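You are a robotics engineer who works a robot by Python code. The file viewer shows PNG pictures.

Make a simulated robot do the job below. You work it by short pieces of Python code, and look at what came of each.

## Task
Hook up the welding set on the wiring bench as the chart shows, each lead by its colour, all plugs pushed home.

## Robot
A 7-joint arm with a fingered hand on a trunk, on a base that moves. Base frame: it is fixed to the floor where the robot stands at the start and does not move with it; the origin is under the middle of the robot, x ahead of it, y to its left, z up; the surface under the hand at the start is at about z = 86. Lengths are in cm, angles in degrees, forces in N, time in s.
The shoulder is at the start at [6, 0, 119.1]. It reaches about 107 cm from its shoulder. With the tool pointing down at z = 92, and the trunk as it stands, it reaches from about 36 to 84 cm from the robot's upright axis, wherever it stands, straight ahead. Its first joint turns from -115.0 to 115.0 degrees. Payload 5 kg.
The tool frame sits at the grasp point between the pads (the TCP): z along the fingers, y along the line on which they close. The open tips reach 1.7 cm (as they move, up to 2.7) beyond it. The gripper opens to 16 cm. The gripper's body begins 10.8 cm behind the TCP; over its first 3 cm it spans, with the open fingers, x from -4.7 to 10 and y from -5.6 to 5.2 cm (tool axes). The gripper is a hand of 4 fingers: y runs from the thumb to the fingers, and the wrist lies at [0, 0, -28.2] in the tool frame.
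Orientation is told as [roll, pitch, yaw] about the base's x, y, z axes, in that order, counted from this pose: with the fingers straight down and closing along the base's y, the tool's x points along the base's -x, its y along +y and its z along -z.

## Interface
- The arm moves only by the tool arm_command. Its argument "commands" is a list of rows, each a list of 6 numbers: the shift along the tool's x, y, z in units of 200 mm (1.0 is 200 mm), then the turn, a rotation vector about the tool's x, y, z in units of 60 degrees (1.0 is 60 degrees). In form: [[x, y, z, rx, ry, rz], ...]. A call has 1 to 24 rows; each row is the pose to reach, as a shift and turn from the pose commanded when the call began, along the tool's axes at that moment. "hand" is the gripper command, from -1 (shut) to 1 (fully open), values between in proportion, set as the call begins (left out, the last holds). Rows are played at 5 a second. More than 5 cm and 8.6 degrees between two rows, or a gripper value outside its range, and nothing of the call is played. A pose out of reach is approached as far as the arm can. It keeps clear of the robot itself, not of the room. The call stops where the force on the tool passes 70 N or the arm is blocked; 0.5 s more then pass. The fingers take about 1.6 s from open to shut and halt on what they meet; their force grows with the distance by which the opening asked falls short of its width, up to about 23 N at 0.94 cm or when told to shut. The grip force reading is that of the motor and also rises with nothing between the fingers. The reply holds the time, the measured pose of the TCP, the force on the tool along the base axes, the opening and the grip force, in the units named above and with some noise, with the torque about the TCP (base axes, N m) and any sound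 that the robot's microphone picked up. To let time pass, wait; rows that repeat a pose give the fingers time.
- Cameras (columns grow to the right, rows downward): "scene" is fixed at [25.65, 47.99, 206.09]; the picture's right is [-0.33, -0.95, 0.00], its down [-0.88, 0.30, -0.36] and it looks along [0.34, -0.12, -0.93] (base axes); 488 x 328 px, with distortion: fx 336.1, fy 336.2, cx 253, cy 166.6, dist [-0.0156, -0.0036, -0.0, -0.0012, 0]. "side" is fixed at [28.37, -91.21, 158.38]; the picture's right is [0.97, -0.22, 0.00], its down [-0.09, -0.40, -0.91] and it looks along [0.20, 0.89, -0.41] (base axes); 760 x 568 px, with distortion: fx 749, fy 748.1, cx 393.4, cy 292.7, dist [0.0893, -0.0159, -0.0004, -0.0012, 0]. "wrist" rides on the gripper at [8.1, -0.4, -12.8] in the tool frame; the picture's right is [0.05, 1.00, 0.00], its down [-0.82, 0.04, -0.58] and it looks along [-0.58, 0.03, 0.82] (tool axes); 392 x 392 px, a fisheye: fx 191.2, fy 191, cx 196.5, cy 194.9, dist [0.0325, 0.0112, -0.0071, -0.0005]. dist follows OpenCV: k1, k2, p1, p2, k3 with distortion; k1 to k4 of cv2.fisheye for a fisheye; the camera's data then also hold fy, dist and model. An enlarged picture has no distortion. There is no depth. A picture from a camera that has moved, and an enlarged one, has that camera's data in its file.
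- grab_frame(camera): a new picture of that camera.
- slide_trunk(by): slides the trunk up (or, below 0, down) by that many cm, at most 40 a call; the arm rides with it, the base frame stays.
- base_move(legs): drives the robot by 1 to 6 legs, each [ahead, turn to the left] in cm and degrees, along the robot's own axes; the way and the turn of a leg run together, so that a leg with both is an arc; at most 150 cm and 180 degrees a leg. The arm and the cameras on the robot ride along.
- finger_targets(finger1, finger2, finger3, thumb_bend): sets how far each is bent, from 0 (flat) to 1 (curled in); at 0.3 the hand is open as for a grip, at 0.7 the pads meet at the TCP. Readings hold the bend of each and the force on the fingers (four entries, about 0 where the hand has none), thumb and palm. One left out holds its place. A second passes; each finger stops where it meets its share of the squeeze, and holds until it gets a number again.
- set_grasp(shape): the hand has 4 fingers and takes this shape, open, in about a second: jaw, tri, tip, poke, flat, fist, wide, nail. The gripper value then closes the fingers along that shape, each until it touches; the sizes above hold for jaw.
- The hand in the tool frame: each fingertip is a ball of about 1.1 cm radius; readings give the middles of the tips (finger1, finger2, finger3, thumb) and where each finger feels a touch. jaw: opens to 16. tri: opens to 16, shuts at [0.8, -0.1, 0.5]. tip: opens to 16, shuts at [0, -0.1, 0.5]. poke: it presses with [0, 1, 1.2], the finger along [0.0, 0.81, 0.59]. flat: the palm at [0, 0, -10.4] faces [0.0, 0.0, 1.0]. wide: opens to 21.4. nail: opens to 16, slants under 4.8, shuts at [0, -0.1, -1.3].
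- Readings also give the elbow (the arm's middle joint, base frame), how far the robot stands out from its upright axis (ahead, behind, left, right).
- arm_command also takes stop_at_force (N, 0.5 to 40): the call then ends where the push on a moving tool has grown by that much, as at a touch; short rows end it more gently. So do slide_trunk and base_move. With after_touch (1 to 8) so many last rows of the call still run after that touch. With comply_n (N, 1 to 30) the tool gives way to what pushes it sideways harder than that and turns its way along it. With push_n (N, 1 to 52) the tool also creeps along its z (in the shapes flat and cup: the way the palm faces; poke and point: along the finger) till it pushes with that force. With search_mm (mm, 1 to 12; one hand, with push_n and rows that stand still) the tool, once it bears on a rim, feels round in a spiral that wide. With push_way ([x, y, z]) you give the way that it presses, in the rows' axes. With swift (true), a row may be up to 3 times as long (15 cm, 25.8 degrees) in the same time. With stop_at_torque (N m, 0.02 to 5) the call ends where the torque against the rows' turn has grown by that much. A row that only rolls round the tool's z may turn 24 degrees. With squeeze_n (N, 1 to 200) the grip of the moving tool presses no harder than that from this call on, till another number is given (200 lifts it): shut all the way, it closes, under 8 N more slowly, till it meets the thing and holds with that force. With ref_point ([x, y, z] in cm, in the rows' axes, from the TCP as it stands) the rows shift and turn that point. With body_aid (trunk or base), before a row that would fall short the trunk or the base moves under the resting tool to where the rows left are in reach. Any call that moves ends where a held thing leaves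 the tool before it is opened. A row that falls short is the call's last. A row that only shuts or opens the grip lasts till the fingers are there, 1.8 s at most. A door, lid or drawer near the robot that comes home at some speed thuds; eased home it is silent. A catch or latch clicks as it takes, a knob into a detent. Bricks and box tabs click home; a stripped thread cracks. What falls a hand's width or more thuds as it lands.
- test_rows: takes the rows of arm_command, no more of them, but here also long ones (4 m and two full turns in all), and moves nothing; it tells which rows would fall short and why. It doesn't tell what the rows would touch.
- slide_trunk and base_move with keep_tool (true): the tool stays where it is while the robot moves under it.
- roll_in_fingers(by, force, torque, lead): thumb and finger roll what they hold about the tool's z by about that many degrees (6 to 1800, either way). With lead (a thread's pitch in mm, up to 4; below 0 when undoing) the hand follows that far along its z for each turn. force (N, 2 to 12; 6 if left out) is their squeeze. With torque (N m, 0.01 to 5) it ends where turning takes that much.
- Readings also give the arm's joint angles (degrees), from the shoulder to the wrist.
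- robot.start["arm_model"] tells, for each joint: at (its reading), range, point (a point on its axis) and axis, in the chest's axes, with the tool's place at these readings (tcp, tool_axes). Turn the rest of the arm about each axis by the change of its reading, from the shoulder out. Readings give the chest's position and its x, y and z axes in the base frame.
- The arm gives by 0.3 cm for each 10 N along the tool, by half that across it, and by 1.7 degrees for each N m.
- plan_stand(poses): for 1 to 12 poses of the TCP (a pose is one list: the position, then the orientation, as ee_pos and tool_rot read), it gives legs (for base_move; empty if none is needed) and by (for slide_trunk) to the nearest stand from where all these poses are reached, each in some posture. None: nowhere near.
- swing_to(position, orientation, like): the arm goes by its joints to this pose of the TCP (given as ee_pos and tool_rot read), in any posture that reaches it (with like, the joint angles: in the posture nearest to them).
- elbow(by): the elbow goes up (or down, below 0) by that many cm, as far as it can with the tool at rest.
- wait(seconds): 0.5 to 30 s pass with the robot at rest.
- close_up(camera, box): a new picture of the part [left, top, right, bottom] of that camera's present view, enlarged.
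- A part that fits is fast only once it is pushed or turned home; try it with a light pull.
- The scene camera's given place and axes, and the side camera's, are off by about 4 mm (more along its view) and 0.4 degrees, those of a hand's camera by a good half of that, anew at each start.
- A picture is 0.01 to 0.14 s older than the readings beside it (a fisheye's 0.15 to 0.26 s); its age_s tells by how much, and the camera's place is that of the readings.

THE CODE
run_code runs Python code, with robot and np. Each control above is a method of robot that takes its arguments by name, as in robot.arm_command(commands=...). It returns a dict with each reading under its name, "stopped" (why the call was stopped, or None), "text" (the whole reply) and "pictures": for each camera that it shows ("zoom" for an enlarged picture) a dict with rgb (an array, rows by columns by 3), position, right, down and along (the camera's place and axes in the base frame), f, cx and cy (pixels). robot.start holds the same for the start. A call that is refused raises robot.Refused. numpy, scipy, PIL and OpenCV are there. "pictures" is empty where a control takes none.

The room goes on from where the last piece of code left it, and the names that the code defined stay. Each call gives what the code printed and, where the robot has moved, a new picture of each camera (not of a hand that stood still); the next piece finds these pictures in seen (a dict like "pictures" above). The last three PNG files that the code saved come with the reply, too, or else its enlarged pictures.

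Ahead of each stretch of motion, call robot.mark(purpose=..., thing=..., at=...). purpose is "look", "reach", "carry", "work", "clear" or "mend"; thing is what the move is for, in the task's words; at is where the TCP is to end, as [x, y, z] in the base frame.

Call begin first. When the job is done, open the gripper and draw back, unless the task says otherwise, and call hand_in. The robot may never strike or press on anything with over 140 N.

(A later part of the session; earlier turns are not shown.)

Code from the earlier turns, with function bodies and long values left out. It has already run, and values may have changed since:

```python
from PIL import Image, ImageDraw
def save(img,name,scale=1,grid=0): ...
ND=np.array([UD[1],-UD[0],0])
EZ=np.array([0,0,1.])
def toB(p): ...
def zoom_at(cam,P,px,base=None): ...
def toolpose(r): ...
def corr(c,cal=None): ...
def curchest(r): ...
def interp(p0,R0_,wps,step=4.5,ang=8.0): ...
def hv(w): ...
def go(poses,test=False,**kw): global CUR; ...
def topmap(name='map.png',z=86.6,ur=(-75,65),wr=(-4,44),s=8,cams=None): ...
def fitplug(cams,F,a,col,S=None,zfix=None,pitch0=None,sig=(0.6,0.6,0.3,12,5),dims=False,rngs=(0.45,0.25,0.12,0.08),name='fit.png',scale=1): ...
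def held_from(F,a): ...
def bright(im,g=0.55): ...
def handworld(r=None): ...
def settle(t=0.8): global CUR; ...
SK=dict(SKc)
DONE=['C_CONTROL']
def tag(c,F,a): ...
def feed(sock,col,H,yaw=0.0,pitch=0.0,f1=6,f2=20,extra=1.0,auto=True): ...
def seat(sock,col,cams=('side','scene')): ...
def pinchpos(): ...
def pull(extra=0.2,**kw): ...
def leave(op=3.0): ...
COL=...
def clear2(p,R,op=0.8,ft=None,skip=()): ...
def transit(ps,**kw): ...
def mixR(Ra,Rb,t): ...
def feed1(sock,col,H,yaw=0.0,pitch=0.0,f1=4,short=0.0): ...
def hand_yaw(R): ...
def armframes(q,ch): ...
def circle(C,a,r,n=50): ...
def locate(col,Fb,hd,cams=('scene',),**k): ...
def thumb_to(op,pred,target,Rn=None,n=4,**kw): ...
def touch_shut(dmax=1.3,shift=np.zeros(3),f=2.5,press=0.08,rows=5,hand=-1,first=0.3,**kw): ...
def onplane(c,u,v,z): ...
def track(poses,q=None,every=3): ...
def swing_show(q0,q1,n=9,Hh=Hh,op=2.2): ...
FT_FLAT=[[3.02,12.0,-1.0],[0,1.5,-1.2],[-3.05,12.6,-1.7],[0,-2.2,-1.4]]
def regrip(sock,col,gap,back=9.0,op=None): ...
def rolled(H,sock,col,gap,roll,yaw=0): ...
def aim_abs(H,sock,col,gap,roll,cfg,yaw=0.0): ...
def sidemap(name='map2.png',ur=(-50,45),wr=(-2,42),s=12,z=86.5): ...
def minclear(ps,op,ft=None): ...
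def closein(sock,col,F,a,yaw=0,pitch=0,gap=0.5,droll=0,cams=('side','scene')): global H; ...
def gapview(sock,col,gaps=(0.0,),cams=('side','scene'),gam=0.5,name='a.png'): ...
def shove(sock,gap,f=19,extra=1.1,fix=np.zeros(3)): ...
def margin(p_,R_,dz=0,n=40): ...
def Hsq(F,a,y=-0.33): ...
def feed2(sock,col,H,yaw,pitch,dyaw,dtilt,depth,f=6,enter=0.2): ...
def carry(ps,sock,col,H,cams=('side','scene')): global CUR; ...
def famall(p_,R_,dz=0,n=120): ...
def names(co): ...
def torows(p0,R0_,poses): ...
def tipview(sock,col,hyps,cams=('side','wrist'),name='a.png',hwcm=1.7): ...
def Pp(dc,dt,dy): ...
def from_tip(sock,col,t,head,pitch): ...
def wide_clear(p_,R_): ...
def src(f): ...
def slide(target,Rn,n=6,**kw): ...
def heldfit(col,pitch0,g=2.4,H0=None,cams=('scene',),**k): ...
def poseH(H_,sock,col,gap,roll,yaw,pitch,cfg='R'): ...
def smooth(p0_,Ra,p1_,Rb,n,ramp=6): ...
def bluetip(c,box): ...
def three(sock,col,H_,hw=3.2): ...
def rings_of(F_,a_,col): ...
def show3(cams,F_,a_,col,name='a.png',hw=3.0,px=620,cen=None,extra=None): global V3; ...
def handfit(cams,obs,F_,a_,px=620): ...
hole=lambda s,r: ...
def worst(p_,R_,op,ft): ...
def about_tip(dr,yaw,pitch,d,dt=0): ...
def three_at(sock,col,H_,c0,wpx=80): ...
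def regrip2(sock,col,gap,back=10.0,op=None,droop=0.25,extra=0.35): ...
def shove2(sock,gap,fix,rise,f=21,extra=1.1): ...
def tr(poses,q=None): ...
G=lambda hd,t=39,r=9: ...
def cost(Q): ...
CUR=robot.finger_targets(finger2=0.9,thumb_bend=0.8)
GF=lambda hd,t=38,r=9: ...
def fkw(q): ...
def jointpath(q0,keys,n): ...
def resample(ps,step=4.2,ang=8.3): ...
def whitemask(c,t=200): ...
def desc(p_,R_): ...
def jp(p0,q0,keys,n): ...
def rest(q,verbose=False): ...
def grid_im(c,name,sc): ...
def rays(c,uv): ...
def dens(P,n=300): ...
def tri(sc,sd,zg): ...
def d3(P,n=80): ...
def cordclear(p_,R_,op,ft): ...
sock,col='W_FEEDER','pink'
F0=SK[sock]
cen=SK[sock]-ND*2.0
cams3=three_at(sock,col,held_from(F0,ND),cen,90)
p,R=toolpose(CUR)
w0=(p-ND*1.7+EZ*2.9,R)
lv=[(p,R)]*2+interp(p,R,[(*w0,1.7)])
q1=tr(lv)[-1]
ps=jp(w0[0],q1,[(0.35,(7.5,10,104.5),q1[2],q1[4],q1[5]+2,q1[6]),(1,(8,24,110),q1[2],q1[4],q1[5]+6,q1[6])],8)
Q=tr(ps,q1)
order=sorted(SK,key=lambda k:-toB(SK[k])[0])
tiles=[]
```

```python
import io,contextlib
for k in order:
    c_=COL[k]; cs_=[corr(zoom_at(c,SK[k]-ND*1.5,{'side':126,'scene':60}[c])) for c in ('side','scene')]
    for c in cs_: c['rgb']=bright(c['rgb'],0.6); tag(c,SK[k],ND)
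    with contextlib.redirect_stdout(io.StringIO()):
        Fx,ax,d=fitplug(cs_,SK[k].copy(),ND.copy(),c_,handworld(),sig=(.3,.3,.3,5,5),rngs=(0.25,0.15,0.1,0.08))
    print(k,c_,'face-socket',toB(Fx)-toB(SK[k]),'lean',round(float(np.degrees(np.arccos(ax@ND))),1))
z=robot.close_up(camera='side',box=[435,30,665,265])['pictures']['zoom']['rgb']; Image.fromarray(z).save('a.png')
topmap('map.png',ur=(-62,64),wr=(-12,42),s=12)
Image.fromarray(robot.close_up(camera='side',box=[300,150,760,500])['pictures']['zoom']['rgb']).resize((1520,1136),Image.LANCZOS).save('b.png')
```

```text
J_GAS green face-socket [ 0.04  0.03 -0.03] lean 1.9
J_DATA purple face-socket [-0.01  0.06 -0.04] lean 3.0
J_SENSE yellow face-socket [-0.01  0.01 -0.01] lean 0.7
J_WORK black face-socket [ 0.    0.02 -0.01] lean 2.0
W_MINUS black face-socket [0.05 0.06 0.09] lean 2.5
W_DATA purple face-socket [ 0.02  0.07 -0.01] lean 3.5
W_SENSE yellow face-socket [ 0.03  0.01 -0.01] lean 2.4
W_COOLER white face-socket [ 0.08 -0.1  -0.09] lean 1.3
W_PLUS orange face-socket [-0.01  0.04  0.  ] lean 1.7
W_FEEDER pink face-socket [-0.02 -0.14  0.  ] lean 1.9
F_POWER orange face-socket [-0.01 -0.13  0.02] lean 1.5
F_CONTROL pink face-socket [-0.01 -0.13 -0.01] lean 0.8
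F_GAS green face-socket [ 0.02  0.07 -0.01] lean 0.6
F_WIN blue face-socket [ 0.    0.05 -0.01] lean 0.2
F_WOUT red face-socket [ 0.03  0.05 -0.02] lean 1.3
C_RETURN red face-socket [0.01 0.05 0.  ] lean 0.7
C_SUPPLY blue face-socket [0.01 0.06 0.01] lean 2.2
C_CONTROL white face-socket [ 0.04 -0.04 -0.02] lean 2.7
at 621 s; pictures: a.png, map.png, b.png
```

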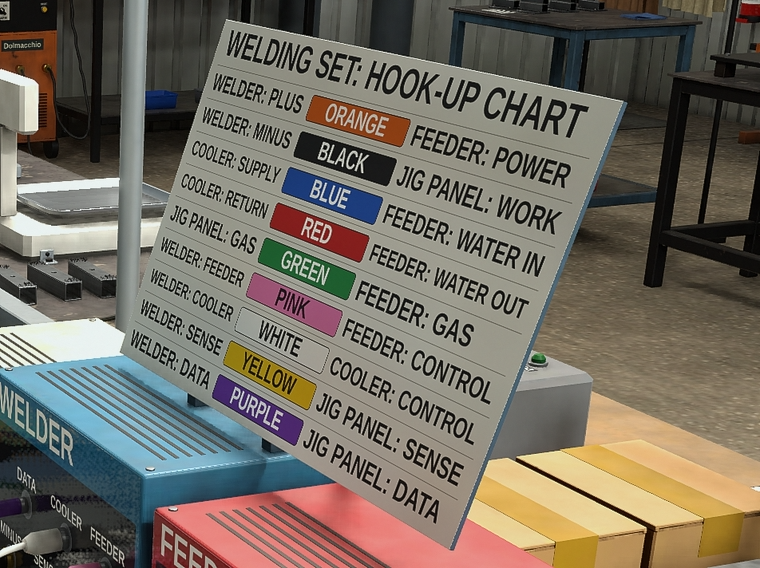

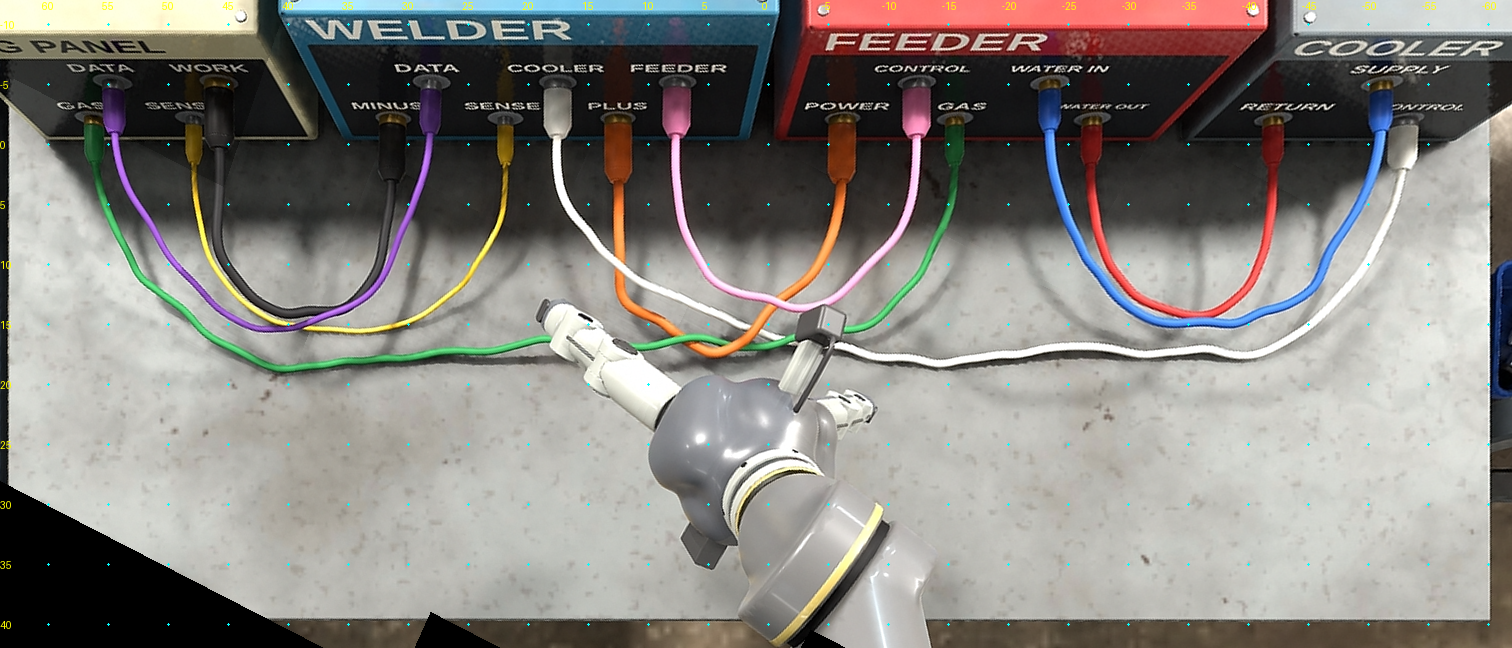

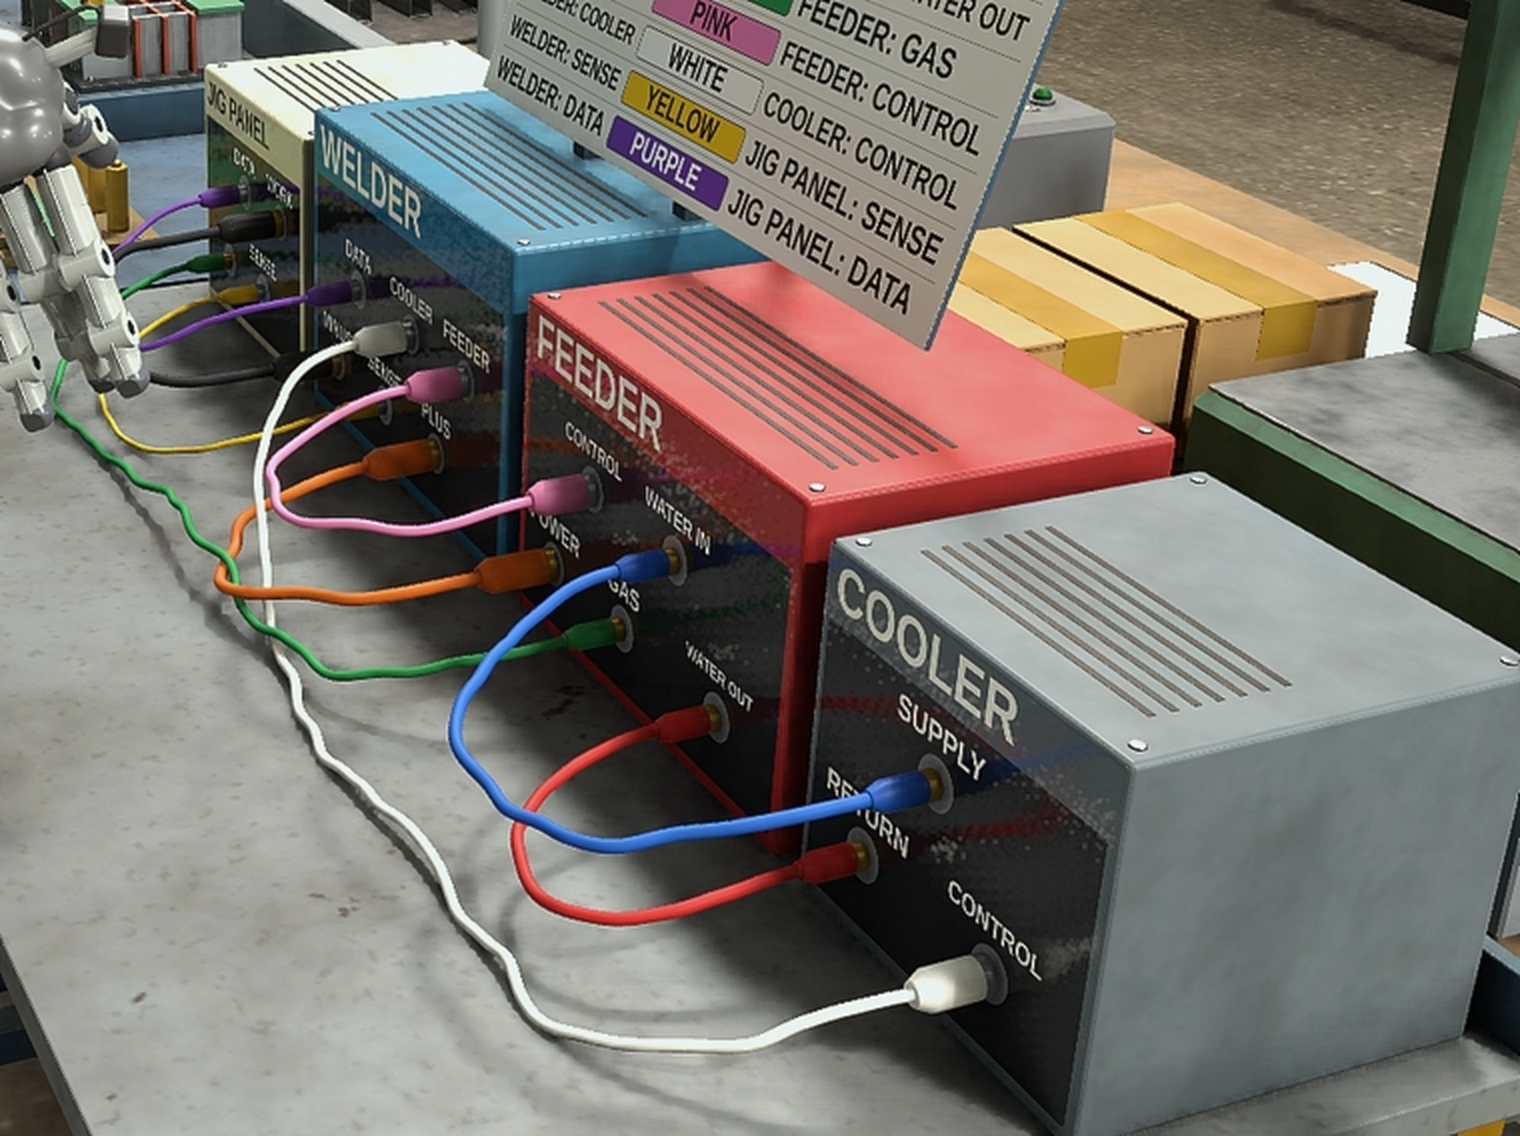

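Request:
hand_in()

```text
Handed in.
```

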